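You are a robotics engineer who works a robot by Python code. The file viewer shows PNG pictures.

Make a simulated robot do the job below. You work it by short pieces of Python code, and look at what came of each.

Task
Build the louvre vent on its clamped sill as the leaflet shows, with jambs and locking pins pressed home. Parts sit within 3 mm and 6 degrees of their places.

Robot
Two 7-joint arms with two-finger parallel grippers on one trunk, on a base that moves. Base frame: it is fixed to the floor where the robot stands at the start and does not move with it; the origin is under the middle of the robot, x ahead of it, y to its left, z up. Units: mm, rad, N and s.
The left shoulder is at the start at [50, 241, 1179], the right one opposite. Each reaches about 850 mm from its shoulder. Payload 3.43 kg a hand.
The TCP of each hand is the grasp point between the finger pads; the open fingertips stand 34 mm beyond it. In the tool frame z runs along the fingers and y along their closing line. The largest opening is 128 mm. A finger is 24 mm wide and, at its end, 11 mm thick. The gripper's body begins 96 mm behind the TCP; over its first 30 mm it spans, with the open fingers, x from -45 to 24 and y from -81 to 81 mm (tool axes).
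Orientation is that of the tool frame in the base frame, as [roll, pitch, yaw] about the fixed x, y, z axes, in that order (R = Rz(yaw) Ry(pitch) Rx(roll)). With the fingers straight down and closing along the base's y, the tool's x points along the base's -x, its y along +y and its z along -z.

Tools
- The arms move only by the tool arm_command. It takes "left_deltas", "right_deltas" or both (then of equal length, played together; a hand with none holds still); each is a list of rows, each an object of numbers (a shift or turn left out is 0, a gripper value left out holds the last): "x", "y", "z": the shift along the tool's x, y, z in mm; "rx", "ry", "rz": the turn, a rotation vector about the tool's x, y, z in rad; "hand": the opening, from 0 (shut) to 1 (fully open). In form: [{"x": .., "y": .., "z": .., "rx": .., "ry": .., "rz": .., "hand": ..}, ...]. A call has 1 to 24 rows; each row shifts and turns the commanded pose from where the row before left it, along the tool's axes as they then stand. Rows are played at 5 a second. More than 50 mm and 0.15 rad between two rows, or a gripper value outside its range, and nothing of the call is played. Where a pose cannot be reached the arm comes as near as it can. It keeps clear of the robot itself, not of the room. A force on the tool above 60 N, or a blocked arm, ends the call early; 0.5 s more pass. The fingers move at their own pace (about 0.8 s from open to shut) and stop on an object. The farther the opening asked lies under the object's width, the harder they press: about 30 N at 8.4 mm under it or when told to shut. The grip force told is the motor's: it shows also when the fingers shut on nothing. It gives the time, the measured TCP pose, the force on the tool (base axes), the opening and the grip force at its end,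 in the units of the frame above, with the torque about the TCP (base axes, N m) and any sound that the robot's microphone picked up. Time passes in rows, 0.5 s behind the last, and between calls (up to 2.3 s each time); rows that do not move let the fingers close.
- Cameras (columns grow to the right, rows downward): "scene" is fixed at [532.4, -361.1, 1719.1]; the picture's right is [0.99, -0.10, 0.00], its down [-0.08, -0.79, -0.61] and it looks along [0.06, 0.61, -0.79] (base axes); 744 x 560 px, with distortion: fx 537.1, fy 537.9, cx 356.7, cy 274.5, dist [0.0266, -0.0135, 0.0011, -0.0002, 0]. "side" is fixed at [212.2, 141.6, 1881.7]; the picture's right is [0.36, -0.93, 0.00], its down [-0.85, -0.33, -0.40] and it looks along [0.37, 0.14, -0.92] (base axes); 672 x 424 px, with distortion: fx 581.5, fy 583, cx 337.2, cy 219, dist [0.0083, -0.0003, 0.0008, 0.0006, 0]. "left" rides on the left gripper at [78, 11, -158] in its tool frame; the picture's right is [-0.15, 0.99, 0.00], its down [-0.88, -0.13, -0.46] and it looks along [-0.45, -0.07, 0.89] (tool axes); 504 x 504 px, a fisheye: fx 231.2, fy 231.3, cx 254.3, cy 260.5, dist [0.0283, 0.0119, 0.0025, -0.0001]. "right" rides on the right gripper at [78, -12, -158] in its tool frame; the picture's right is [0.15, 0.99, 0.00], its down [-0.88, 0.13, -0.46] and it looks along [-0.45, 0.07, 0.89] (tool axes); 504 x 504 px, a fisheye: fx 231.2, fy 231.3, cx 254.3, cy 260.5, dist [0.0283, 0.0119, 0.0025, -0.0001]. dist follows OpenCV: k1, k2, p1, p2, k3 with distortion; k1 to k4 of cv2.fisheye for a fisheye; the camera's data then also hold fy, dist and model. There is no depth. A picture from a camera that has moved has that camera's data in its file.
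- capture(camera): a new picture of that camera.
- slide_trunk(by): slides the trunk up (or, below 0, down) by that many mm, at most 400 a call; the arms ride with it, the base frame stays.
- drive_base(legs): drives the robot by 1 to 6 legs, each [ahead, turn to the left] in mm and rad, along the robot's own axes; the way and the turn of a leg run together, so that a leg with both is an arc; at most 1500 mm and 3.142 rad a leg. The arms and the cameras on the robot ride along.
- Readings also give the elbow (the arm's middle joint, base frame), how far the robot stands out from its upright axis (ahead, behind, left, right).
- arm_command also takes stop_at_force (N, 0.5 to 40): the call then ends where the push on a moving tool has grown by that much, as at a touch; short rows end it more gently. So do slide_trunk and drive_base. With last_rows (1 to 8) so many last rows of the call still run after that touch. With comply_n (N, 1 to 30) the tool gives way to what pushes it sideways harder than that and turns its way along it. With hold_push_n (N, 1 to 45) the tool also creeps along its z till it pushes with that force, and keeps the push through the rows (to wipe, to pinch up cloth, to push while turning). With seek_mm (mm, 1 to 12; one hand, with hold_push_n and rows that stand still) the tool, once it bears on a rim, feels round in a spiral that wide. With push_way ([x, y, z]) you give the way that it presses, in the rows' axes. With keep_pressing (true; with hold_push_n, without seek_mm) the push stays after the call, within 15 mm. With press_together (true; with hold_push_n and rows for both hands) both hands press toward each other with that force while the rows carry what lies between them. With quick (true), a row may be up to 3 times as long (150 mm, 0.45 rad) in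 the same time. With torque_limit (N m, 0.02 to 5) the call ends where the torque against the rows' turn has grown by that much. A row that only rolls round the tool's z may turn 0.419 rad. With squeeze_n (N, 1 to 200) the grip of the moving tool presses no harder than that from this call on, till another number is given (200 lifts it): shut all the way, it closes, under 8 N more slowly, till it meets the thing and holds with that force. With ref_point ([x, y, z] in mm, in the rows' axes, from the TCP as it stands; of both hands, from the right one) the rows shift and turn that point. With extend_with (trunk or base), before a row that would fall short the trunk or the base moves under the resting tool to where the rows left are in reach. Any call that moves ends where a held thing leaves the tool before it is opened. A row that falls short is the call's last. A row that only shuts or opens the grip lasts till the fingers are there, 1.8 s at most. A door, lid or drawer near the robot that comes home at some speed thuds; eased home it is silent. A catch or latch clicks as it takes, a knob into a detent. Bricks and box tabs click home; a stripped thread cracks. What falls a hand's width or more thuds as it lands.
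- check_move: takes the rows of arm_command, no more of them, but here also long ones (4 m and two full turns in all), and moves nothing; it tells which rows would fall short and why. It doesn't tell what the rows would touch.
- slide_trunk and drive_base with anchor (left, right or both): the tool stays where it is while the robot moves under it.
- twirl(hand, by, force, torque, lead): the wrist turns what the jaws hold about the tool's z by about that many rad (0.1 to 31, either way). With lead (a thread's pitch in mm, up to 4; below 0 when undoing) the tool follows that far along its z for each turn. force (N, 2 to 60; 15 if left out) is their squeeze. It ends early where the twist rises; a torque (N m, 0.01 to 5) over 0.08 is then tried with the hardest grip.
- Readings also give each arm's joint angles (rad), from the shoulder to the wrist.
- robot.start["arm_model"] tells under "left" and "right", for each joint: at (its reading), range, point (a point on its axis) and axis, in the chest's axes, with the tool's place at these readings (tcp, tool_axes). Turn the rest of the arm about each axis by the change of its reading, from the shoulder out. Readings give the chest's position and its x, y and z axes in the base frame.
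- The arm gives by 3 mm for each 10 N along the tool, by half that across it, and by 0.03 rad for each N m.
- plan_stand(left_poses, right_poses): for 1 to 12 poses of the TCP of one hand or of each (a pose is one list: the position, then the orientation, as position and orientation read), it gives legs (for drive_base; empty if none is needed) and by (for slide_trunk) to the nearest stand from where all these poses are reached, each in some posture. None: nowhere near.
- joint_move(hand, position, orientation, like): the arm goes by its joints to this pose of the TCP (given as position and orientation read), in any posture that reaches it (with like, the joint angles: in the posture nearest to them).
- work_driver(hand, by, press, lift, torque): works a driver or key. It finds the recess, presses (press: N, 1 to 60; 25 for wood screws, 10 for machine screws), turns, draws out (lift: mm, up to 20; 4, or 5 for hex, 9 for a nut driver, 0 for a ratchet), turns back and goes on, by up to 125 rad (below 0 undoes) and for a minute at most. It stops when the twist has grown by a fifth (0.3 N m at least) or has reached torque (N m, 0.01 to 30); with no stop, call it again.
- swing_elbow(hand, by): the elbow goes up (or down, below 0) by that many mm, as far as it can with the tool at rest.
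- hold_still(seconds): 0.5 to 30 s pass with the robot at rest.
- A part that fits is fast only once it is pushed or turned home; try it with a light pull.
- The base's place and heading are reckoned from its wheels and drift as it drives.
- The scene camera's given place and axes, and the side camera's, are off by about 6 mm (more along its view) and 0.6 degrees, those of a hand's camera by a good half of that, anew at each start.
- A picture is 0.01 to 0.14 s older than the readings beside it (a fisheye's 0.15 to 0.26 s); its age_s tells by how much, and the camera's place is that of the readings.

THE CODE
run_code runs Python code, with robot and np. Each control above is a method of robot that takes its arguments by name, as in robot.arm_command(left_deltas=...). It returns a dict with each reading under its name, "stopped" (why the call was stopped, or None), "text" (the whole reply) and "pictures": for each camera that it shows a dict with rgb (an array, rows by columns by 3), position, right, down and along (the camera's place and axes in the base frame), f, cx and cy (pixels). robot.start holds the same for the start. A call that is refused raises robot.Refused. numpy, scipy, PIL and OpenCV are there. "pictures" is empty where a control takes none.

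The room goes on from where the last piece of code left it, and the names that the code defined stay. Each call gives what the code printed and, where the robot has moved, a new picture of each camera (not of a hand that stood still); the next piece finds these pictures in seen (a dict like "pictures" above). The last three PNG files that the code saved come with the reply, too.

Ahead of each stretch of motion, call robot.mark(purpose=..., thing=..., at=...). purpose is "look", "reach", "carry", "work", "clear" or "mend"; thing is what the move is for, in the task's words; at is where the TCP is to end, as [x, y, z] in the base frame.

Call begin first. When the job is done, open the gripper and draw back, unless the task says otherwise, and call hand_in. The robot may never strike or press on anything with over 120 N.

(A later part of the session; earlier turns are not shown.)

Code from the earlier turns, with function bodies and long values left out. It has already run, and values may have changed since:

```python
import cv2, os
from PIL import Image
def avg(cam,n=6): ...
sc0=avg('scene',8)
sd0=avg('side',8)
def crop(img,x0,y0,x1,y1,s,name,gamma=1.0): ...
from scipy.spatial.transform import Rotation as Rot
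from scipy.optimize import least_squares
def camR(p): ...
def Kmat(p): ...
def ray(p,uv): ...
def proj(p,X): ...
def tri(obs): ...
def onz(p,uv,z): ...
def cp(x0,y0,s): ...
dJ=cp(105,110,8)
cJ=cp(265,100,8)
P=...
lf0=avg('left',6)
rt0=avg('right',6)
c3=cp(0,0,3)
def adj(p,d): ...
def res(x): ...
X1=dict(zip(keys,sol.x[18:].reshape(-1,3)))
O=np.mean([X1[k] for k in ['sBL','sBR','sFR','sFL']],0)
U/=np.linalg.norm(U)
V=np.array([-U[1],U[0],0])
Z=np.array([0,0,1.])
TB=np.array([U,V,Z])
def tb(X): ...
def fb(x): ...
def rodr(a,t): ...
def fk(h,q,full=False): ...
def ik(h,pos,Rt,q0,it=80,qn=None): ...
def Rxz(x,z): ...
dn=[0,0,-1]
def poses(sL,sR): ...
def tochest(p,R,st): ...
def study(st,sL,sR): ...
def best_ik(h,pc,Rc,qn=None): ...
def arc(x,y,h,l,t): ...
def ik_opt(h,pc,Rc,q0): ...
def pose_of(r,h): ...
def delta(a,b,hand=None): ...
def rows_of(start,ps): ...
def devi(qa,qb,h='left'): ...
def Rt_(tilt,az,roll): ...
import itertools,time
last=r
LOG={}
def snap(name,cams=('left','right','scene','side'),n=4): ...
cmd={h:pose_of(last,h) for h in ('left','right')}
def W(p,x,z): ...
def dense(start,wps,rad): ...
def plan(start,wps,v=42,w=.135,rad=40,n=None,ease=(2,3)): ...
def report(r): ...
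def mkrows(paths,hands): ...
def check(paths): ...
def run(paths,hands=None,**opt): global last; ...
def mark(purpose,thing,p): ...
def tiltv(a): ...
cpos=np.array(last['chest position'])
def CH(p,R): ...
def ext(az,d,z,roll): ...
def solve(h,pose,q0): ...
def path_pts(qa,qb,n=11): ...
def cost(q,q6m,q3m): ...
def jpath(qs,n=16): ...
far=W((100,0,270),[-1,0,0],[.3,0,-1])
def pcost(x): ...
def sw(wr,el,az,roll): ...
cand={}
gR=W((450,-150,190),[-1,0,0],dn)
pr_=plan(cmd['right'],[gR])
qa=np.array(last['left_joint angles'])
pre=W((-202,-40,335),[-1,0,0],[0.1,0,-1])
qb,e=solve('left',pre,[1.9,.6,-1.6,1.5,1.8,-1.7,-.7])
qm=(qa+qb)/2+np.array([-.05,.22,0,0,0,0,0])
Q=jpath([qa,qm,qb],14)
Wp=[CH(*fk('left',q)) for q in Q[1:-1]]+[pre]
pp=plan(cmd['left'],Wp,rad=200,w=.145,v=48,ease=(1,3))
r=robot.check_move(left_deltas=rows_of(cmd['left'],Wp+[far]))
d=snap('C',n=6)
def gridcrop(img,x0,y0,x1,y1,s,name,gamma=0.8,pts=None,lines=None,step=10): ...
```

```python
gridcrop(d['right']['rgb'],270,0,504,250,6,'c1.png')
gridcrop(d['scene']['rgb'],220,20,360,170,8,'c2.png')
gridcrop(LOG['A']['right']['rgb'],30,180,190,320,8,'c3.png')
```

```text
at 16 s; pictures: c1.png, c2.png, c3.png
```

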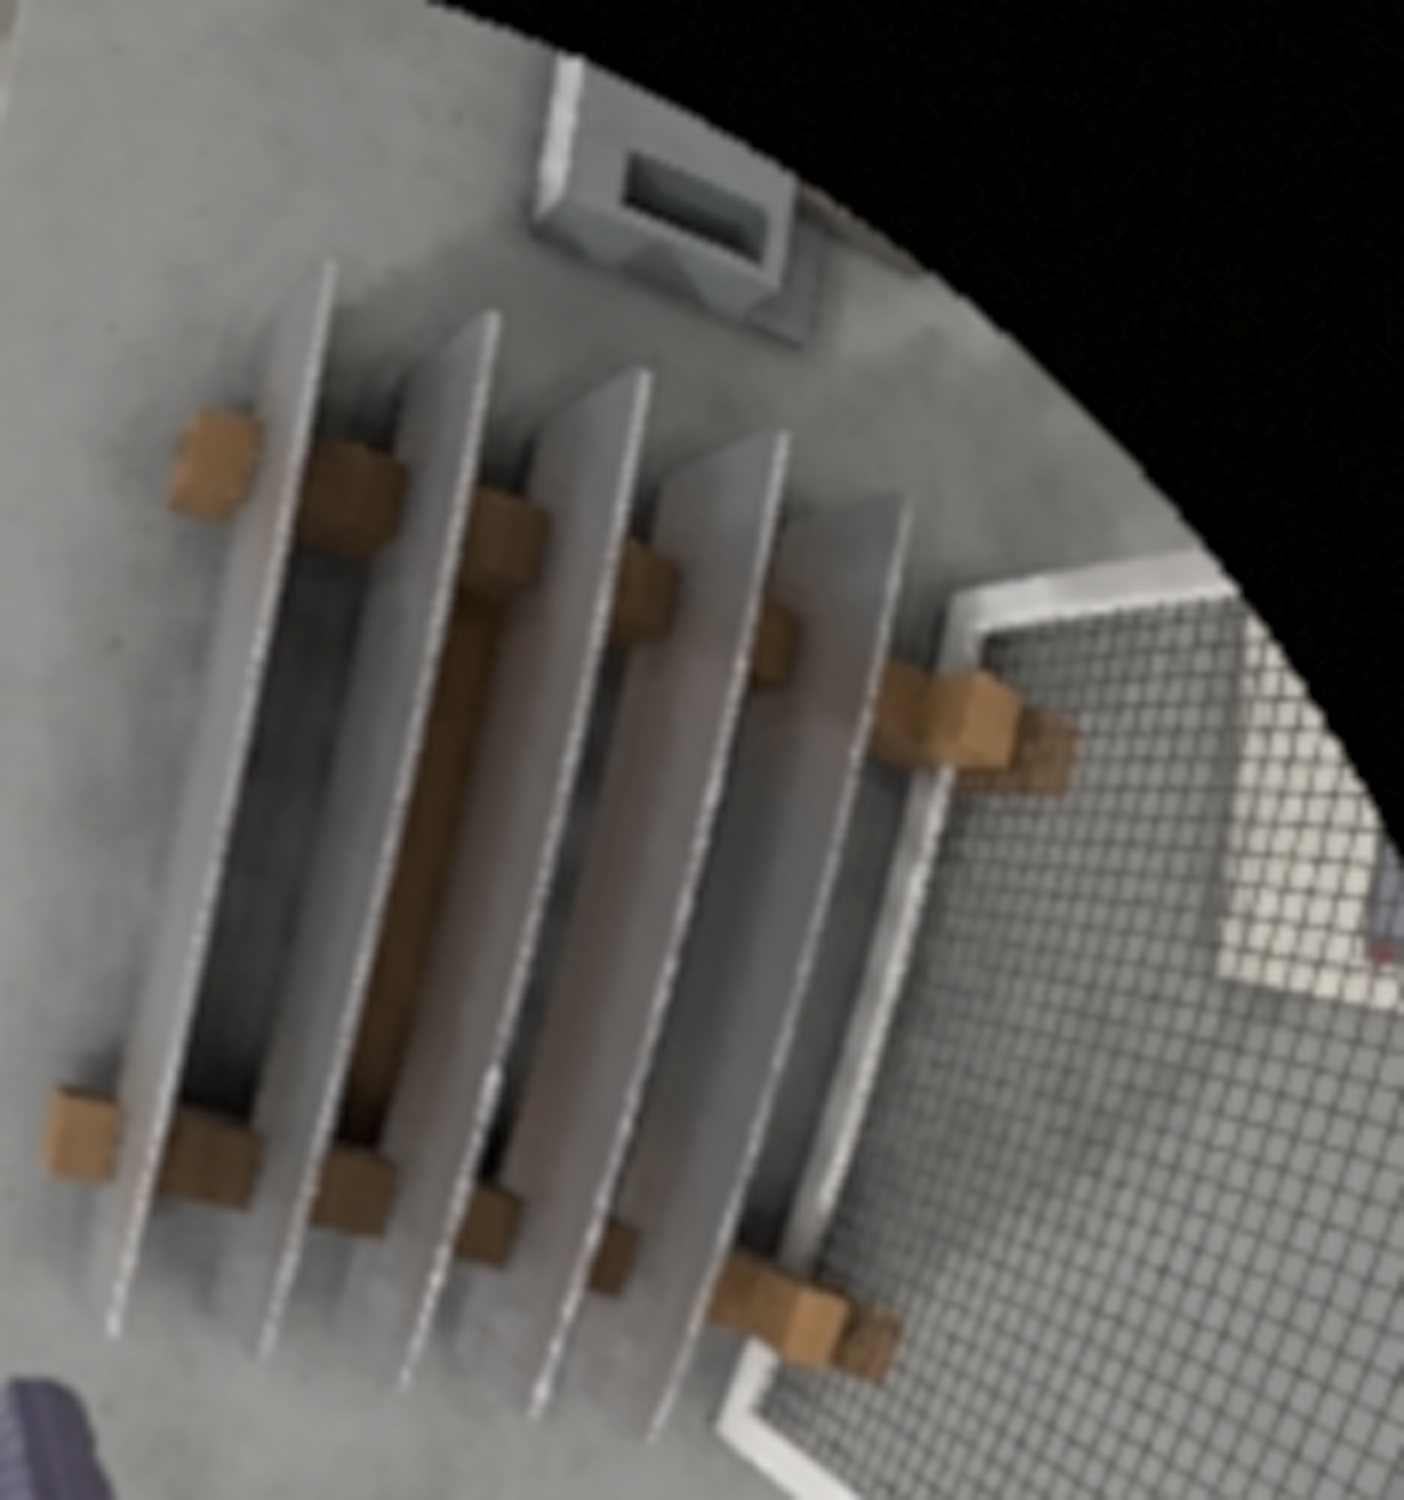

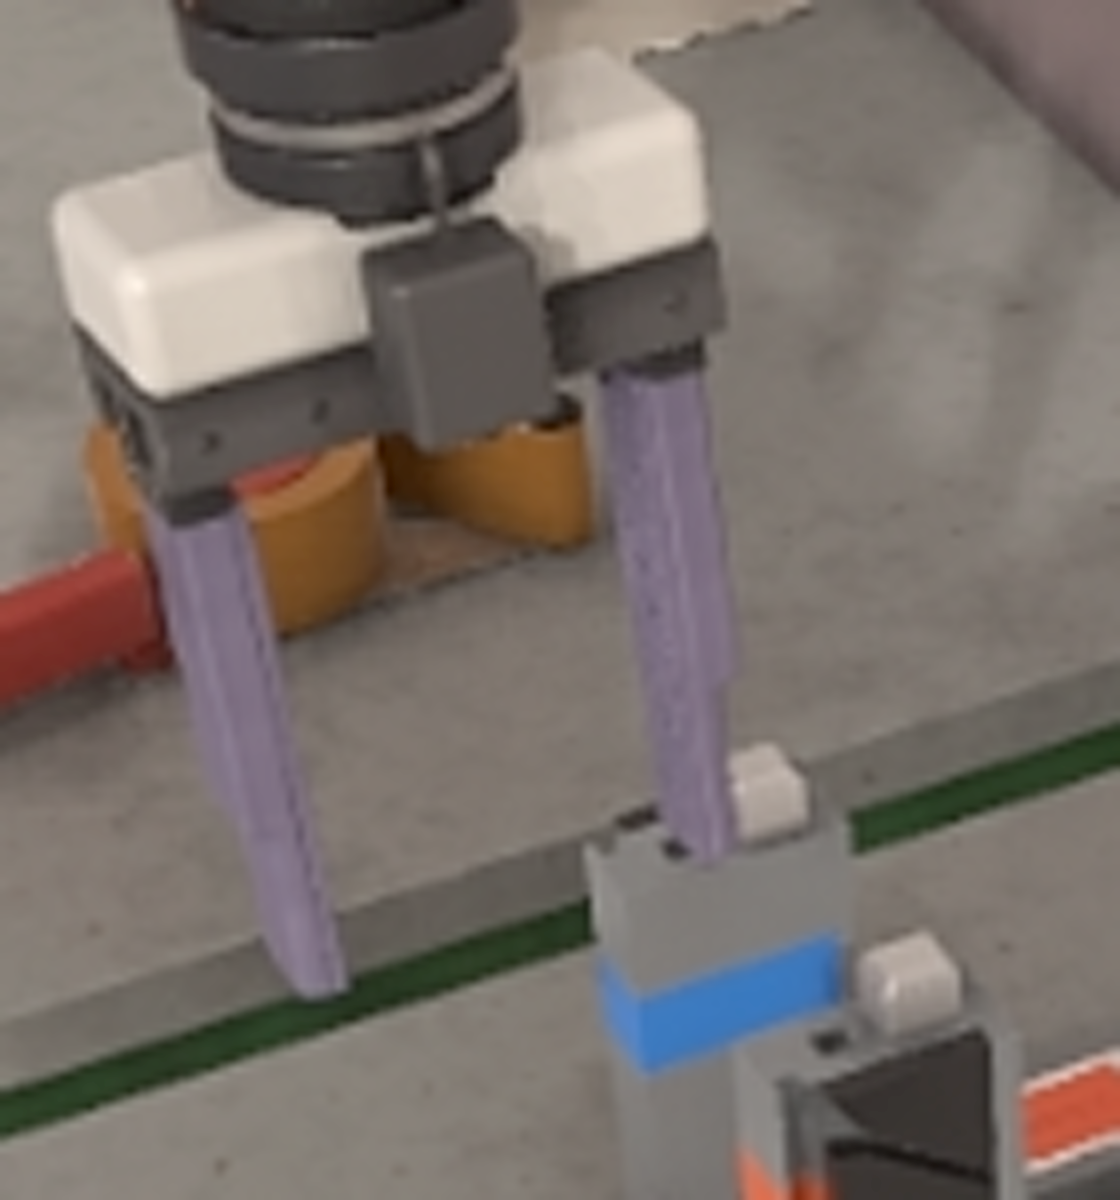

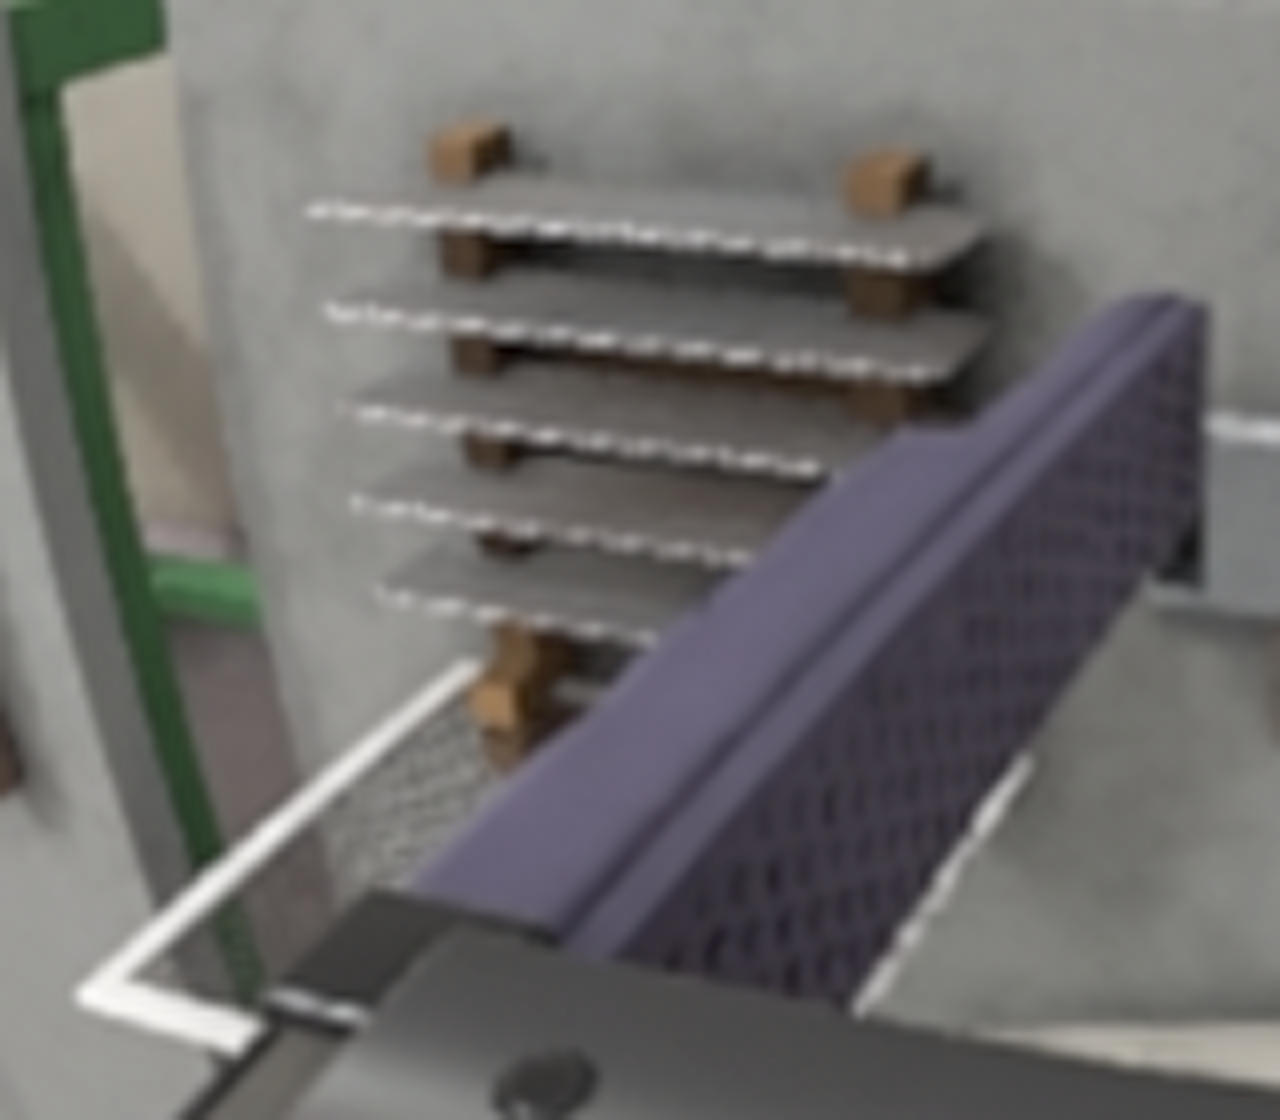

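```python
def tiles(items,s,name,r=12,gamma=0.7,cols=4):
    T=[]
    for img,(x,y) in items:
        x0,y0=int(round(x))-r,int(round(y))-r
        pad=cv2.copyMakeBorder(img,50,50,50,50,cv2.BORDER_CONSTANT)
        c=cv2.resize(pad[y0+50:y0+2*r+50,x0+50:x0+2*r+50],None,fx=s,fy=s,interpolation=cv2.INTER_CUBIC)
        c=c.astype(np.float32); lo,hi=np.percentile(c,.5),np.percentile(c,99.5); c=np.ascontiguousarray((255*np.clip((c-lo)/(hi-lo+1e-6),0,1)**gamma).astype(np.uint8))
        px=int((x-x0+.5)*s-.5); py=int((y-y0+.5)*s-.5)
        cv2.drawMarker(c,(px,py),(0,255,0),cv2.MARKER_CROSS,9,1); c[:2]=255;c[:,:2]=255; T.append(c)
    while len(T)%cols: T.append(np.zeros_like(T[0]))
    Image.fromarray(np.vstack([np.hstack(T[i:i+cols]) for i in range(0,len(T),cols)])).save(name)
FL=[c3(*p) for p in [(550,711),(570,776),(971,648),(971,718),(343,998),(495,995),(986,944),(1175,908)]]
FR=[c3(*p) for p in [(543,656),(541,722),(982,716),(965,778),(293,946),(497,990),(1051,1045),(1217,1042)]]
tiles([(lf0['rgb'],p) for p in FL]+[(rt0['rgb'],p) for p in FR],14,'c1.png')
for nm in LOG:
    for h in ('left','right'):
        if h in LOG[nm]:
            p,R=pose_of(LOG[nm]['r'],h); c=LOG[nm][h]
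            print(nm,h,(c['position']-p)@R,(camR(c)@R).round(4).ravel()*100)
```

```text
A left [  76.73   10.33 -160.38] [-14.48  98.95   0.17 -88.14 -12.82 -45.47 -44.97  -6.74  89.06]
A right [  77.33  -10.66 -158.08] [ 14.76  98.9    0.1  -88.06  13.19 -45.51 -45.02   6.63  89.05]
B right [  77.59  -12.38 -157.35] [ 14.65  98.92  -0.19 -88.03  12.95 -45.63 -45.11   6.85  88.98]
C left [  76.35   12.58 -158.5 ] [-14.61  98.93   0.03 -88.09 -13.   -45.51 -45.01  -6.68  89.05]
C right [  77.62  -12.23 -157.35] [ 14.46  98.95  -0.19 -88.06  12.78 -45.63 -45.13   6.76  88.98]
at 16 s; pictures: c1.png
```

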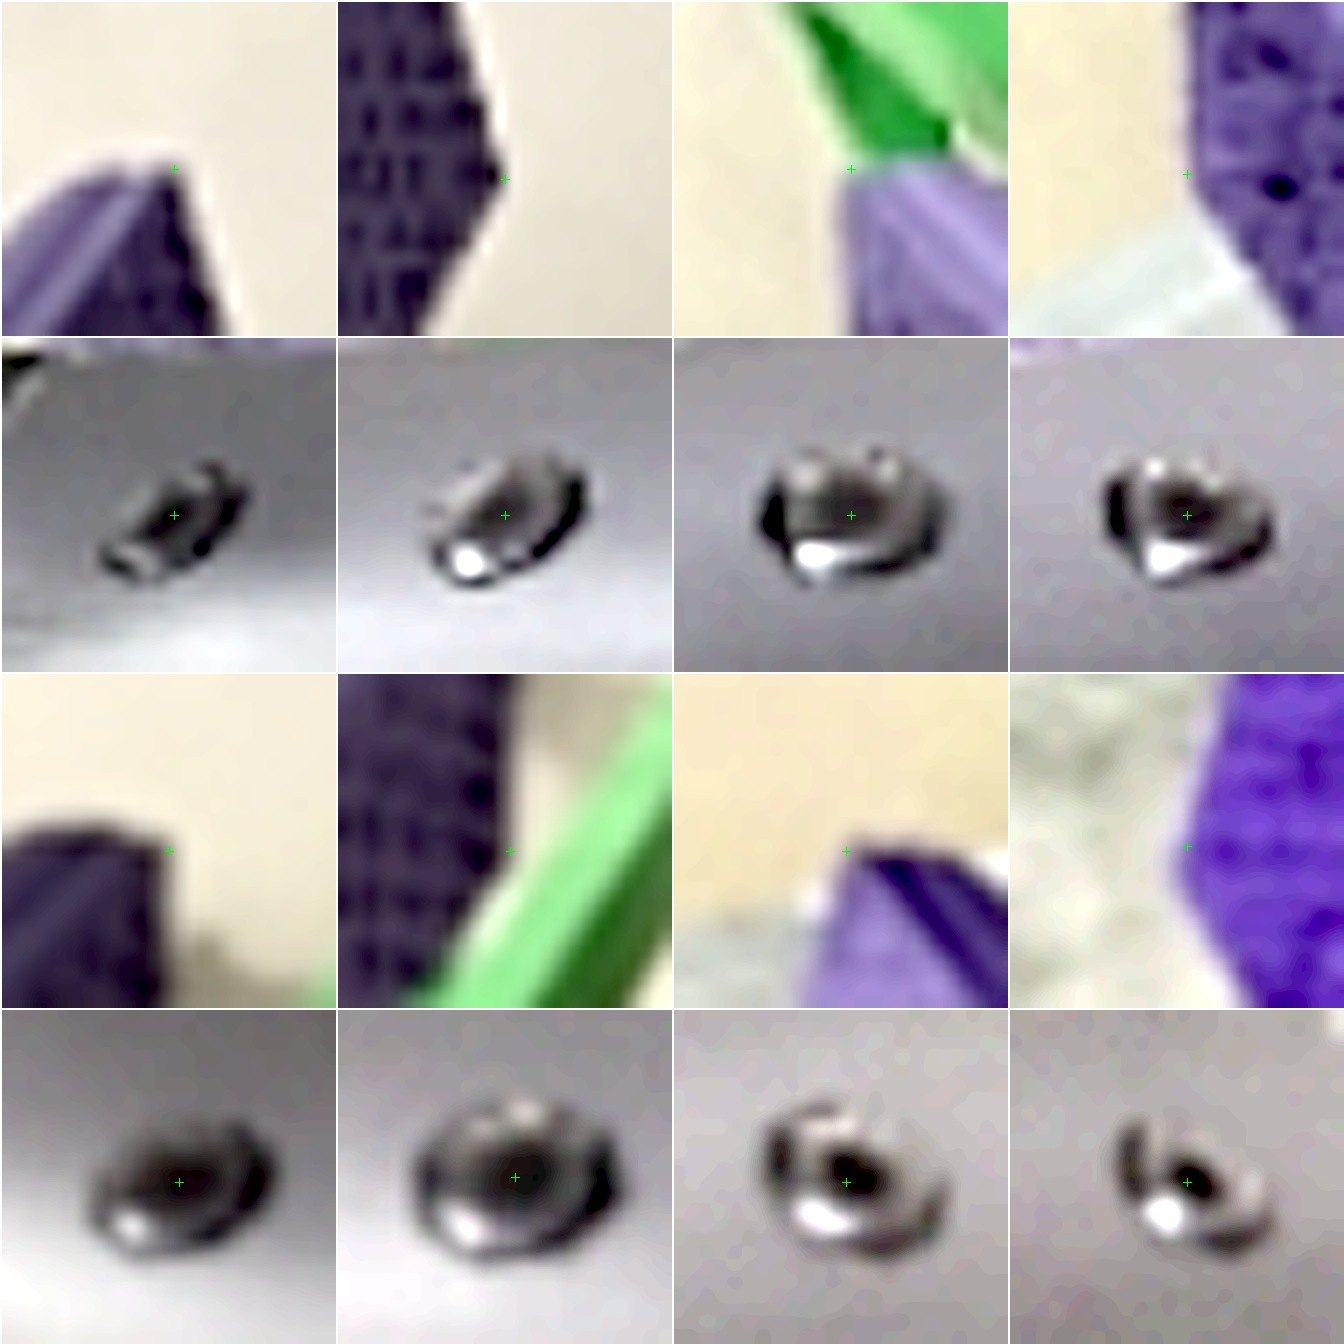

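```python
MNT={}
for h,t in (('left',[77.6,11.4,-158.2]),('right',[77.6,-11.6,-158.])):
    s_=1 if h=='left' else -1
    Rm=np.array([[-.146*s_,.9893,0],[-.8807,-.130*s_,-.4553],[-.4505,-.0668*s_,.8903]]); U_,_,Vt=np.linalg.svd(Rm); MNT[h]=(np.array(t),U_@Vt)
def toolpose(d,h):
    p,R=pose_of(d['r'],h)
    if h not in d: return p,R
    c=d[h]; R2=camR(c).T@MNT[h][1]; p2=c['position']-R2@MNT[h][0]
    Rm=R@Rot.from_rotvec(.5*Rot.from_matrix(R.T@R2).as_rotvec()).as_matrix()
    return (p+p2)/2,Rm
def pert(pose,d): return pose[0]+d[:3],Rot.from_rotvec(d[3:]).as_matrix()@pose[1]
def handcam(h,pose,he,base=None):
    q=dict(base if base is not None else (lf0 if h=='left' else rt0))
    Rm=MNT[h][1]@Rot.from_rotvec(he[3:]).as_matrix().T
    q['position']=pose[0]+pose[1]@(MNT[h][0]+he[:3]); q['right'],q['down'],q['along']=Rm@pose[1].T
    return q
OBS=[]  # (view,point,uv,sigma); view = 'side'/'scene' or (snap,hand)
def ob(view,f,sig=.35,**pts):
    for k,p in pts.items(): OBS.append((view,k,f(*p),sig))
for k,(a,b) in P.items():
    if k.startswith('blk'): continue
    sg=.6 if k[0]=='s' or k.startswith('mesh') else .3
    OBS.append(('side',k,a,sg)); 
    if k not in('s1L','s5L'): OBS.append(('scene',k,b,sg))
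ob(('C','left'),cp(240,55,8),.3,headNear=(161,190),headFar=(1211,186),pinL=(181,707),pinR=(205,906),holeBlue=(599,647))
ob(('C','left'),cp(240,160,8),.35,holeOr=(622,424),mlFL=(212,320),mlBL=(357,305),mlBR=(364,363),mlFR=(220,380),mrFL=(292,1080),mrBL=(408,1067),mrBR=(411,1104),mrFR=(296,1118),boltR=(514,963))
ob(('A','right'),cp(165,220,7),.4,boltR=(197,329),boltL=(675,394),pinR=(1049,306),mlFR=(805,238),mlFL=(845,243),mlBL=(823,333),mlBR=(786,329))
ob(('A','right'),cp(30,180,8),.7,s1R=(305,208),s2R=(323,310),s3R=(338,408),s4R=(352,502),s5R=(375,595),meshTR=(76,994),s1L=(935,268),s2L=(945,380))
ob(('C','right'),cp(270,0,6),.5,mrFL=(630,152),mrBL=(769,208),mrBR=(760,265),mrFR=(621,203),sFR=(565,198),sBR=(779,288),s1L=(331,262),s2L=(494,313),s3L=(647,371),s4L=(786,432),s5L=(909,494),s1R=(112,1338),s2R=(264,1362),s3R=(404,1390),s4R=(535,1418),s5R=(652,1442),meshBL=(952,595),meshBR=(717,1425))
FL=[p+np.array(d)/14 for p,d in zip(FL,[(3,-5),(-2,5),(-8,0),(2,12),(3,-2),(4,-5),(2,-6),(2,-5)])]
FR=[p+np.array(d)/14 for p,d in zip(FR,[(-4,-8),(0,15),(3,-5),(-10,18),(3,-2),(5,-2),(4,-6),(6,-3)])]
def toolpts(g,w): # g: a,b,c, y1,y2,zs,xs
    return np.array([[g[0],-w/2-g[1],g[2]],[-g[0],-w/2-g[1],g[2]],[g[0],w/2+g[1],g[2]],[-g[0],w/2+g[1],g[2]],[g[6],-g[3],g[5]],[g[6],-g[4],g[5]],[g[6],g[4],g[5]],[g[6],g[3],g[5]]])
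TOBS=[('scene',('C','left'),lambda g:[-g[0],-89.9/2-g[1],g[2]],cp(220,20,8)(348,990),.6),
      ('scene',('C','left'),lambda g:[-g[6],-g[3],g[5]],cp(220,20,8)(209,440),.5),('scene',('C','left'),lambda g:[-g[6],-g[4],g[5]],cp(220,20,8)(319,408),.5),('scene',('C','left'),lambda g:[-g[6],g[3],g[5]],cp(220,20,8)(676,300),.5)]
LEVEL=[(['sBL','sBR','sFR','sFL','mlBL','mlBR','mlFR','mlFL','mrBL','mrBR','mrFR','mrFL'],.4),(['boltL','boltR'],.3),(['pinL','pinR'],.3),(['headFar','headNear'],.3),(['holeBlue','holeOr'],.3),(['meshTL','meshTR'],.5),(['s5L','s5R','s4L','s4R','s3L','s3R','s2L','s2R','s1R','s1L'],.5)]
XW=dict(X1); CAL={}
from scipy.sparse import lil_matrix
def BA(verbose=True):
    ks=sorted({o[1] for o in OBS}); hv=sorted({o[0] for o in OBS if not isinstance(o[0],str)}|{t[1] for t in TOBS})
    tp={v:toolpose(LOG[v[0]],v[1]) for v in hv}; ki={k:i for i,k in enumerate(ks)}
    byv={}
    for o in OBS: byv.setdefault(o[0],[]).append(o)
    byv={v:([ki[o[1]] for o in L],np.array([o[2] for o in L]),np.array([o[3] for o in L])[:,None]) for v,L in byv.items()}
    n0=34; n1=n0+6*len(hv); I=(np.zeros(3),np.eye(3))
    def unpack(x):
        od=x[31:34]; cams={}
        for nm,p0,d in (('side',sd0,x[0:6]),('scene',sc0,x[6:12])):
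            dd=d.copy(); dd[:3]+=np.r_[od[:2],0]+np.cross([0,0,od[2]],p0['position']-cpos); dd[5]+=od[2]; cams[nm]=adj(p0,dd)
        he={'left':x[12:18],'right':x[18:24]}; ps={}
        for i,v in enumerate(hv):
            ps[v]=pert(tp[v],x[n0+6*i:n0+6*i+6]); cams[v]=handcam(v[1],ps[v],he[v[1]])
        return cams,he,x[24:31],ps,x[n1:].reshape(-1,3)
    def res(x):
        cams,he,g,ps,Xs=unpack(x); r=[]
        for v,(ix,uv,sg) in byv.items(): r.append(((proj(cams[v],Xs[ix])-uv)/sg).ravel())
        for h,F,w in (('left',FL,127.8),('right',FR,127.6)): r.append(((proj(handcam(h,I,he[h]),toolpts(g,w))-np.array(F))/.4).ravel())
        for cv,v,fn,uv,sg in TOBS: r.append((proj(cams[cv],ps[v][0]+ps[v][1]@np.array(fn(g)))[0]-uv)/sg)
        r+=[x[0:3]/4.5,x[3:6]/.007,x[6:9]/4.5,x[9:12]/.007,x[12:15]/2.2,x[15:18]/.004,x[18:21]/2.2,x[21:24]/.004,(g-[11.5,0,34,50,28,-103,24])/[1,.4,.4,10,10,10,.7],x[31:34]/[4,4,.01]]
        r.append((x[n0:n1].reshape(-1,6)/[.5,.5,.5,.0012,.0012,.0012]).ravel())
        for grp,s in LEVEL:
            z=Xs[[ki[k] for k in grp if k in ki],2]; r.append((z-z.mean())/s)
        return np.concatenate(r)
    for k in ks:
        if k not in XW: XW[k]=tri([(CAL['cams'][o[0]] if o[0] in CAL['cams'] else handcam(o[0][1],tp[o[0]],CAL['he'][o[0][1]]),o[2]) for o in OBS if o[1]==k])[0]
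    x0=np.r_[CAL.get('x0',np.r_[np.zeros(24),11.5,0,34,50,28,-103,24,0,0,0]),np.zeros(6*len(hv)),np.array([XW[k] for k in ks]).ravel()]
    sc=np.r_[[1,1,1,.002,.002,.002]*4,np.ones(7),1,1,.002,[1,1,1,.002,.002,.002]*len(hv),np.ones(3*len(ks))]
    s=least_squares(res,x0,loss='soft_l1',f_scale=1.5,x_scale=sc,max_nfev=25)
    cams,he,g,ps,Xs=unpack(s.x); CAL.update(cams=cams,he=he,g=g,ps=ps,x0=s.x[:n0]); XW.update(dict(zip(ks,Xs)))
    cov=np.linalg.inv(s.jac.T@s.jac); sd=np.sqrt(np.diag(cov)); CAL['sd']=dict(zip(ks,sd[n1:].reshape(-1,3)))
    if verbose:
        print('cost',s.cost,'n',len(s.fun)-len(x0)); print(s.x[:24].reshape(4,6)*[1,1,1,1e3,1e3,1e3]); print(sd[12:24].reshape(2,6)*[1,1,1,1e3,1e3,1e3]); print('g',g,'odo',s.x[31:34]*[1,1,1e3])
        for i,v in enumerate(hv): print(v,s.x[n0+6*i:n0+6*i+6]*[1,1,1,1e3,1e3,1e3])
        for v,(ix,uv,sg) in byv.items():
            e=proj(cams[v],Xs[ix])-uv; print(v,'rms %.2f'%np.sqrt((e**2).mean()),[(ks[i],ee.round(1)) for i,ee in zip(ix,e) if np.abs(ee).max()>1.0])
def setframe():
    global O,U,V,TB
    Lc=np.mean([XW[k] for k in('mlBL','mlBR','mlFR','mlFL')],0); Rc_=np.mean([XW[k] for k in('mrBL','mrBR','mrFR','mrFL')],0)
    U=Rc_-Lc; U[2]=0; U/=np.linalg.norm(U); V=np.array([-U[1],U[0],0]); TB=np.array([U,V,Z]); O=(Lc+Rc_)/2-4*V
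    print('O',O,'yaw',np.degrees(np.arctan2(V[1],V[0])))
t0=time.time(); BA(); print(time.time()-t0); setframe()
for k in CAL['sd']: print(k,tb(XW[k]),CAL['sd'][k])
```

```text
cost 139.43208419253384 n 198
[[ 2.32  0.92  1.74 -2.01  3.89  2.74]
 [-0.88  1.18  1.56  5.51  5.41 -8.17]
 [-1.36 -0.1  -3.88 -2.9   0.65 -1.51]
 [-3.47  1.23  6.49 -2.59 -2.13 -4.12]]
[[0.58 0.25 1.35 1.31 2.   1.72]
 [0.57 0.24 1.32 1.44 2.01 1.73]]
g [  11.46    0.84   34.44   53.14   29.1  -104.13   23.31] odo [ 1.31  1.94 -6.01]
('A', 'right') [-0.33  2.97  0.25  2.71  0.48  1.73]
('C', 'left') [-2.47  8.66 -0.25  0.84 -0.03  1.83]
('C', 'right') [ 0.54  6.13 -1.81 -0.1  -0.   -0.38]
side rms 0.26 []
scene rms 0.28 []
('C', 'left') rms 0.22 []
('A', 'right') rms 0.47 [('meshTR', array([0.5, 1.7]))]
('C', 'right') rms 0.53 [('s1L', array([0.5, 2.5]))]
4.542786121368408
O [601.11 311.81 778.53] yaw 21.57009993590163
boltL [-95.91  63.91  -8.71] [1.26 3.6  2.29]
boltR [95.34 63.59 -8.68] [1.25 3.43 2.28]
headFar [-403.51  279.48   -0.05] [1.97 4.27 2.7 ]
headNear [-401.55    2.11   -0.01] [1.4  3.98 2.68]
holeBlue [-291.65   36.78  234.64] [1.29 3.74 1.52]
holeOr [-200.8    36.58  234.74] [1.23 3.59 1.49]
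meshBL [202.58 113.69 -19.66] [1.77 3.68 3.22]
meshBR [463.25 113.95 -21.02] [2.32 3.65 3.63]
meshTL [201.17 111.13 214.41] [1.65 3.51 2.17]
meshTR [462.56 111.79 214.42] [1.88 3.58 2.15]
mlBL [-146.37   24.      0.07] [1.18 3.59 2.11]
mlBR [-129.97   24.37    0.15] [1.16 3.57 2.12]
mlFL [-146.31  -16.33   -0.04] [1.12 3.57 2.11]
mlFR [-129.76  -16.04    0.07] [1.11 3.54 2.11]
mrBL [129.62  24.34  -0.11] [1.12 3.42 2.12]
mrBR [146.54  24.49   0.05] [1.11 3.42 2.12]
mrFL [129.37 -16.5   -0.2 ] [1.04 3.4  2.12]
mrFR [146.89 -16.33   0.01] [1.03 3.39 2.11]
pinL [-271.89  -11.     23.04] [1.23 3.71 2.14]
pinR [-221.57  -11.06   23.02] [1.17 3.63 2.13]
s1L [210.14 -90.3   31.14] [1.32 3.46 2.79]
s1R [456.22 -92.09  34.37] [1.19 3.62 2.33]
s2L [208.63 -54.93  34.24] [1.03 3.46 2.31]
s2R [455.62 -55.16  34.28] [1.27 3.6  2.32]
s3L [208.36 -18.14  34.29] [1.1  3.47 2.31]
s3R [455.83 -18.91  34.28] [1.37 3.6  2.32]
s4L [208.92  18.6   34.32] [1.25 3.51 2.31]
s4R [456.03  17.74  34.28] [1.52 3.61 2.33]
s5L [208.75  54.75  34.75] [1.39 3.57 2.37]
s5R [456.41  54.39  34.14] [1.61 3.62 2.32]
sBL [-151.26   30.56   -0.04] [1.47 3.75 2.12]
sBR [150.55  30.21  -0.02] [1.22 3.47 2.12]
sFL [-149.63  -30.81   -0.09] [1.41 3.73 2.13]
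sFR [150.62 -30.5   -0.12] [1.09 3.44 2.12]
at 16 s; pictures: none, as the robot has not moved
```

```python
I_=(np.zeros(3),np.eye(3))
def r1(x):
    r=[]
    for h,F,w,he in (('left',FL,127.8,x[:6]),('right',FR,127.6,x[6:12])): r.append(((proj(handcam(h,I_,he),toolpts(x[12:],w))-np.array(F))/.4).ravel())
    r+=[x[0:3]/2.2,x[3:6]/.004,x[6:9]/2.2,x[9:12]/.004,(x[12:]-[11.5,0,34,50,28,-103,24])/[1,.4,.4,10,10,10,.7]]
    return np.concatenate(r)
s=least_squares(r1,np.r_[np.zeros(12),11.5,0,34,50,28,-103,24],x_scale='jac'); print(s.cost,s.x[:12].reshape(2,6)*[1,1,1,1e3,1e3,1e3],s.x[12:]); print((s.fun[:32]*.4).reshape(-1,2).T)
# each hand view alone against the first fixed-camera reconstruction
for v in [('A','right'),('C','left'),('C','right')]:
    L=[o for o in OBS if o[0]==v]; he=s.x[:6] if v[1]=='left' else s.x[6:12]; tp=toolpose(LOG[v[0]],v[1])
    f=lambda d:(proj(handcam(v[1],pert(tp,d),he),[XW[o[1]] for o in L])-np.array([o[2] for o in L])).ravel()
    s2=least_squares(f,np.zeros(6),x_scale='jac'); print(v,s2.x*[1,1,1,1e3,1e3,1e3],np.sqrt((s2.fun**2).mean()),np.sqrt((f(np.zeros(6))**2).mean()))
for nm in LOG: print(nm,LOG[nm]['r']['robot x, y, heading'],LOG[nm]['r']['chest position'],LOG[nm]['r']['chest axes'])
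```

```text
14.834467002534305 [[-1.7  -0.02 -3.21 -2.64 -1.98  2.09]
 [-3.83  1.95  6.71  1.31 -1.67  0.09]] [  11.46    0.56   33.89   52.21   28.58 -104.65   23.79]
[[ 0.03  0.03  0.13  0.2  -0.23  0.09  0.   -0.12  0.24  0.1  -0.14 -0.2  -0.02  0.01  0.06 -0.08]
 [ 0.03 -0.55  0.67 -0.14  0.3   0.01 -0.18 -0.06 -0.43  0.39 -0.17  0.31  0.1   0.01 -0.16  0.02]]
('A', 'right') [ 1.99  4.71  3.85  2.67 10.98  6.09] 0.4075941963329939 1.978655093490755
('C', 'left') [-2.95 10.2   0.23  1.8   0.14  5.83] 0.14322082866243355 3.963664053176886
('C', 'right') [ 1.84  4.93 -5.21 10.34 -5.45  7.61] 0.41741466576195996 2.809144079082179
A [150.8, 122.9, 0.371] [152.7, 119.7, 1177.5] [[0.9301, 0.3672, 0.0002], [-0.3672, 0.9301, -0.0001], [-0.0003, 0.0001, 1.0]]
B [150.9, 122.9, 0.371] [153.0, 119.6, 1177.7] [[0.9303, 0.3668, 0.0], [-0.3668, 0.9303, 0.0], [0.0, 0.0, 1.0]]
C [150.9, 122.9, 0.371] [153.3, 119.0, 1181.0] [[0.9303, 0.3668, 0.0], [-0.3668, 0.9303, 0.0], [0.0, 0.0, 1.0]]
at 16 s; pictures: none, as the robot has not moved
```

```python
_ls=least_squares
class _S: pass
def gn(res,x0,sc,it=8):
    x=x0.copy()
    for k in range(it):
        r=res(x); J=np.empty((len(r),len(x)))
        for i in range(len(x)):
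            d=np.zeros(len(x)); d[i]=sc[i]*1e-3; J[:,i]=(res(x+d)-r)/1e-3
        w=np.ones(len(r)) if k<2 else 1/np.sqrt(np.maximum(1,np.abs(r)/2.5))
        dx=np.linalg.lstsq(J*w[:,None],-r*w,rcond=None)[0]; x=x+dx*sc
        if k>=3 and np.abs(dx).max()<.02: break
    s=_S(); s.x=x; s.fun=res(x); s.jac=J*w[:,None]/sc; s.cost=.5*np.sum((s.fun*w)**2); return s
def least_squares(f,x0,**k):
    if k.get('f_scale')==1.5: return gn(f,np.array(x0,float),k['x_scale'])
    return _ls(f,x0,**k)
OBS=[o for o in OBS if not(o[1]=='s1L' and o[0]==('C','right'))]
BA(); setframe()
for k in CAL['sd']: print(k,tb(XW[k]),CAL['sd'][k])
```

```text
cost 51.057484225085275 n 196
[[ 3.25 -0.51  0.03 -4.42  3.65  2.32]
 [-0.86  1.14 -0.36  5.25  5.77 -7.8 ]
 [-1.05  0.18 -4.38 -2.15 -2.67  2.16]
 [-3.19  1.94  5.66  1.78 -2.6   1.25]]
[[0.42 0.2  0.75 1.12 1.53 1.33]
 [0.41 0.18 0.72 0.96 1.4  1.23]]
g [  11.54    0.93   33.95   52.93   28.97 -105.08   23.68] odo [  1.89   0.49 -11.62]
('A', 'right') [ 0.2  -0.21  0.21 -0.45 -0.51 -0.33]
('C', 'left') [-0.26  0.04 -0.1  -0.15 -0.15  0.1 ]
('C', 'right') [ 0.03  0.16 -0.11  0.21  0.02 -0.22]
side rms 0.21 []
scene rms 0.26 []
('C', 'left') rms 0.12 []
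('A', 'right') rms 0.45 [('meshTR', array([0.5, 1. ])), ('s2L', array([-1.5, -0.4]))]
('C', 'right') rms 0.26 []
O [601.6  302.54 783.5 ] yaw 21.257273785789835
boltL [-95.21  63.36  -8.58] [0.8  0.85 1.35]
boltR [94.69 63.19 -8.55] [0.79 0.68 1.33]
headFar [-400.45  277.1    -0.17] [1.2  1.41 1.78]
headNear [-398.69    2.12   -0.12] [0.8  1.08 1.77]
holeBlue [-290.03   36.91  231.89] [0.6  0.67 0.94]
holeOr [-200.36   36.88  231.92] [0.6  0.63 0.91]
meshBL [201.74 112.12 -18.78] [1.36 1.34 2.5 ]
meshBR [459.91 112.43 -20.13] [1.76 0.95 2.74]
meshTL [199.95 109.96 213.89] [1.19 1.1  1.65]
meshTR [459.35 110.51 213.97] [1.31 0.99 1.61]
mlBL [-145.52   23.85    0.04] [0.7  0.74 1.1 ]
mlBR [-129.32   24.24    0.17] [0.7  0.73 1.1 ]
mlFL [-145.44  -16.18   -0.09] [0.67 0.72 1.1 ]
mlFR [-129.06  -15.91    0.02] [0.67 0.71 1.1 ]
mrBL [128.93  24.16  -0.09] [0.71 0.68 1.1 ]
mrBR [145.7   24.33   0.09] [0.71 0.68 1.1 ]
mrFL [128.68 -16.32  -0.2 ] [0.67 0.66 1.1 ]
mrFR [146.03 -16.17   0.06] [0.67 0.66 1.1 ]
pinL [-270.28  -10.78   22.35] [0.71 0.8  1.25]
pinR [-220.37  -10.86   22.33] [0.68 0.74 1.23]
s1L [207.23 -90.24  35.25] [1.19 1.08 1.35]
s1R [452.83 -91.48  35.4 ] [0.84 0.83 1.33]
s2L [207.6  -54.61  35.14] [0.73 0.78 1.3 ]
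s2R [452.24 -54.92  35.31] [0.9  0.83 1.33]
s3L [207.54 -18.33  35.29] [0.79 0.86 1.32]
s3R [452.45 -19.04  35.32] [0.97 0.83 1.33]
s4L [208.16  17.9   35.32] [0.85 0.89 1.32]
s4R [452.63  17.19  35.32] [1.04 0.84 1.33]
s5L [207.95  53.86  35.37] [0.98 0.99 1.32]
s5R [452.99  53.43  35.13] [1.11 0.85 1.33]
sBL [-149.88   30.33   -0.01] [1.12 1.25 1.13]
sBR [149.89  29.88   0.02] [0.85 0.91 1.12]
sFL [-148.21  -30.66   -0.08] [1.07 1.21 1.13]
sFR [149.86 -30.23  -0.09] [0.79 0.87 1.12]
at 16 s; pictures: none, as the robot has not moved
```

```python
cL=CAL['cams'][('C','left')]; sd=CAL['cams']['side']; sc=CAL['cams']['scene']
def onplane(p,uv,axis,val):
    o=tb(p['position']); d=TB@ray(p,uv); return o+d*(val-o[axis])/d[axis]
a=cp(240,55,8); b=cp(240,160,8)
for nm,uv in dict(bFO=a(447,750),bBO=a(903,725),bFI=a(450,560),bLipB=a(905,492),bLipF=a(848,492),bDarkBack=a(852,542),bDarkFront=a(515,555),bDarkFrontI=a(515,500),grvF=a(452,607),grvB=a(500,604),hole1=a(564,615),hole2=a(634,680),
   oFO=b(483,360),oBO=b(897,325),oLip=b(885,520),oh1=b(590,397),oh2=b(654,452)).items(): print(nm,onplane(cL,uv,2,231.9))
for nm,uv in dict(bFI0=a(262,562),bFO0=a(275,662),oFO0=a(308,915),oBO0=a(565,893)).items(): print(nm,onplane(cL,uv,2,0))
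print('tenon',tri([(cL,a(812,648)),(sd,dJ(372,408)),(sc,cJ(398,128))]))
print('tenon',tb(tri([(cL,a(812,648)),(sd,dJ(372,408)),(sc,cJ(398,128))])[0]),tb(tri([(cL,b(805,457)),(sd,dJ(801,402)),(sc,cJ(551,318))])[0]))
def rectify(p,img,org,ex,ey,w,h,s,gamma=.6,grid=10):
    gx,gy=np.meshgrid(np.arange(int(w*s))/s,np.arange(int(h*s))/s)
    Xs=np.array(org,float)+gx[...,None]*np.array(ex,float)+gy[...,None]*np.array(ey,float)
    uv=proj(p,fb(Xs.reshape(-1,3))).reshape(gx.shape+(2,)).astype(np.float32)
    c=cv2.remap(img,uv[...,0],uv[...,1],cv2.INTER_CUBIC); c=np.ascontiguousarray((255*(c/255.)**gamma).astype(np.uint8))
    if grid:
        for x in np.arange(0,w,grid):
            for y in np.arange(0,h,grid): cv2.circle(c,(int(x*s),int(y*s)),1,(0,255,0),-1)
    return c
ims=[rectify(sc,LOG['C']['scene']['rgb'],(u,0,250),(0,1,0),(0,0,-1),90,260,5) for u in (-181,)]+[rectify(sd,LOG['C']['side']['rgb'],(-181,0,250),(0,1,0),(0,0,-1),90,260,5),rectify(CAL['cams'][('A','right')],LOG['A']['right']['rgb'],(-181,0,250),(0,1,0),(0,0,-1),90,260,5)]
Image.fromarray(np.hstack(ims)).save('c1.png')
```

```text
bFO [-277.47   15.34  231.9 ]
bBO [-277.8    80.16  231.9 ]
bFI [-302.81   17.94  231.9 ]
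bLipB [-310.12   81.28  231.9 ]
bLipF [-310.06   72.98  231.9 ]
bDarkBack [-303.24   73.25  231.9 ]
bDarkFront [-302.91   26.56  231.9 ]
bDarkFrontI [-310.19   27.18  231.9 ]
grvF [-296.57   17.64  231.9 ]
grvB [-296.52   24.03  231.9 ]
hole1 [-294.53   32.48  231.9 ]
hole2 [-285.26   41.46  231.9 ]
oFO [-212.54   16.18  231.9 ]
oBO [-212.3    80.46  231.9 ]
oLip [-179.85   80.34  231.9 ]
oh1 [-205.07   32.01  231.9 ]
oh2 [-195.2    41.82  231.9 ]
bFI0 [-302.91   14.49    0.  ]
bFO0 [-277.31   14.85    0.  ]
oFO0 [-210.75   16.36    0.  ]
oBO0 [-210.29   84.72    0.  ]
tenon (array([ 553.33,  594.79, 1031.23]), [array([0.1, 0. ]), array([-0. , -0.1]), array([-0.1,  0.1])])
tenon [-289.87   60.98  247.73] [-199.97   60.2   249.06]
at 16 s; pictures: c1.png
```

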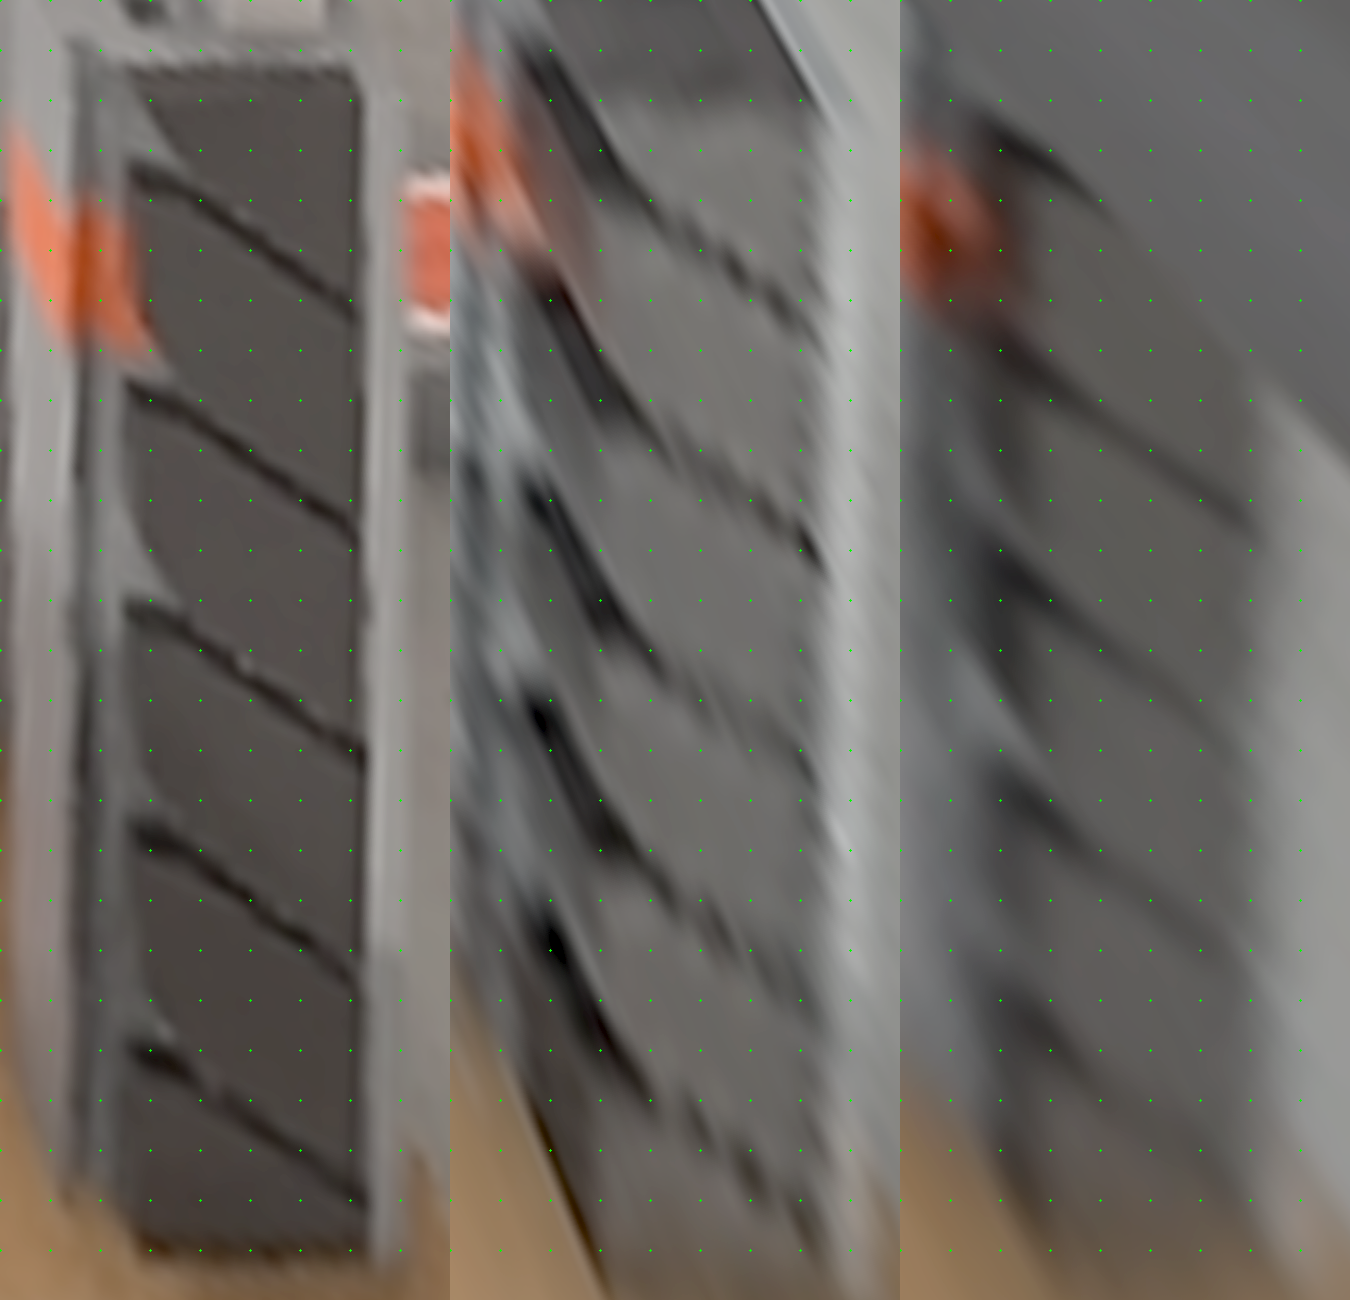

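```python
g=W((-199.8,48.0,219),[-1,0,0],dn); up=W((-199.8,48.0,305),[-1,0,0],dn)
pp=plan(cmd['left'],[up,g],v=25,rad=25); print(len(pp))
mark('reach','jamb (orange)',g[0]); run({'left':pp})
d=snap('D',('left','scene','side'),5)
gridcrop(d['left']['rgb'],130,20,400,330,4,'c1.png')
```

```text
10
t 18.8 stopped: None chest [153.1, 120.2, 1179.0] {}
  left at [-199.1   49.   220.3] -cmd [0.7 1.  1.3] rot [-2.  1. -4.] F [-0.1  0.6  0. ] M [-0.02 -0.02  0.03] w 89.9 0.0 q [1.655, 0.614, -1.508, 1.414, 1.621, -1.693, -0.775]
  right at [ 439.7 -141.4  184.1] -cmd [-0.2 -1.   0.3] rot [-1. -2.  3.] F [ 0.2 -0.1 -0.5] M [-0.03  0.01 -0.03] w 25.6 0.1 q [1.698, 1.587, -1.616, 2.058, -1.536, 1.644, -1.11]
  >> left joints allow a turn about the tool's z of: [2.094, -3.665]
at 19 s; pictures: scene, left, side, c1.png
```

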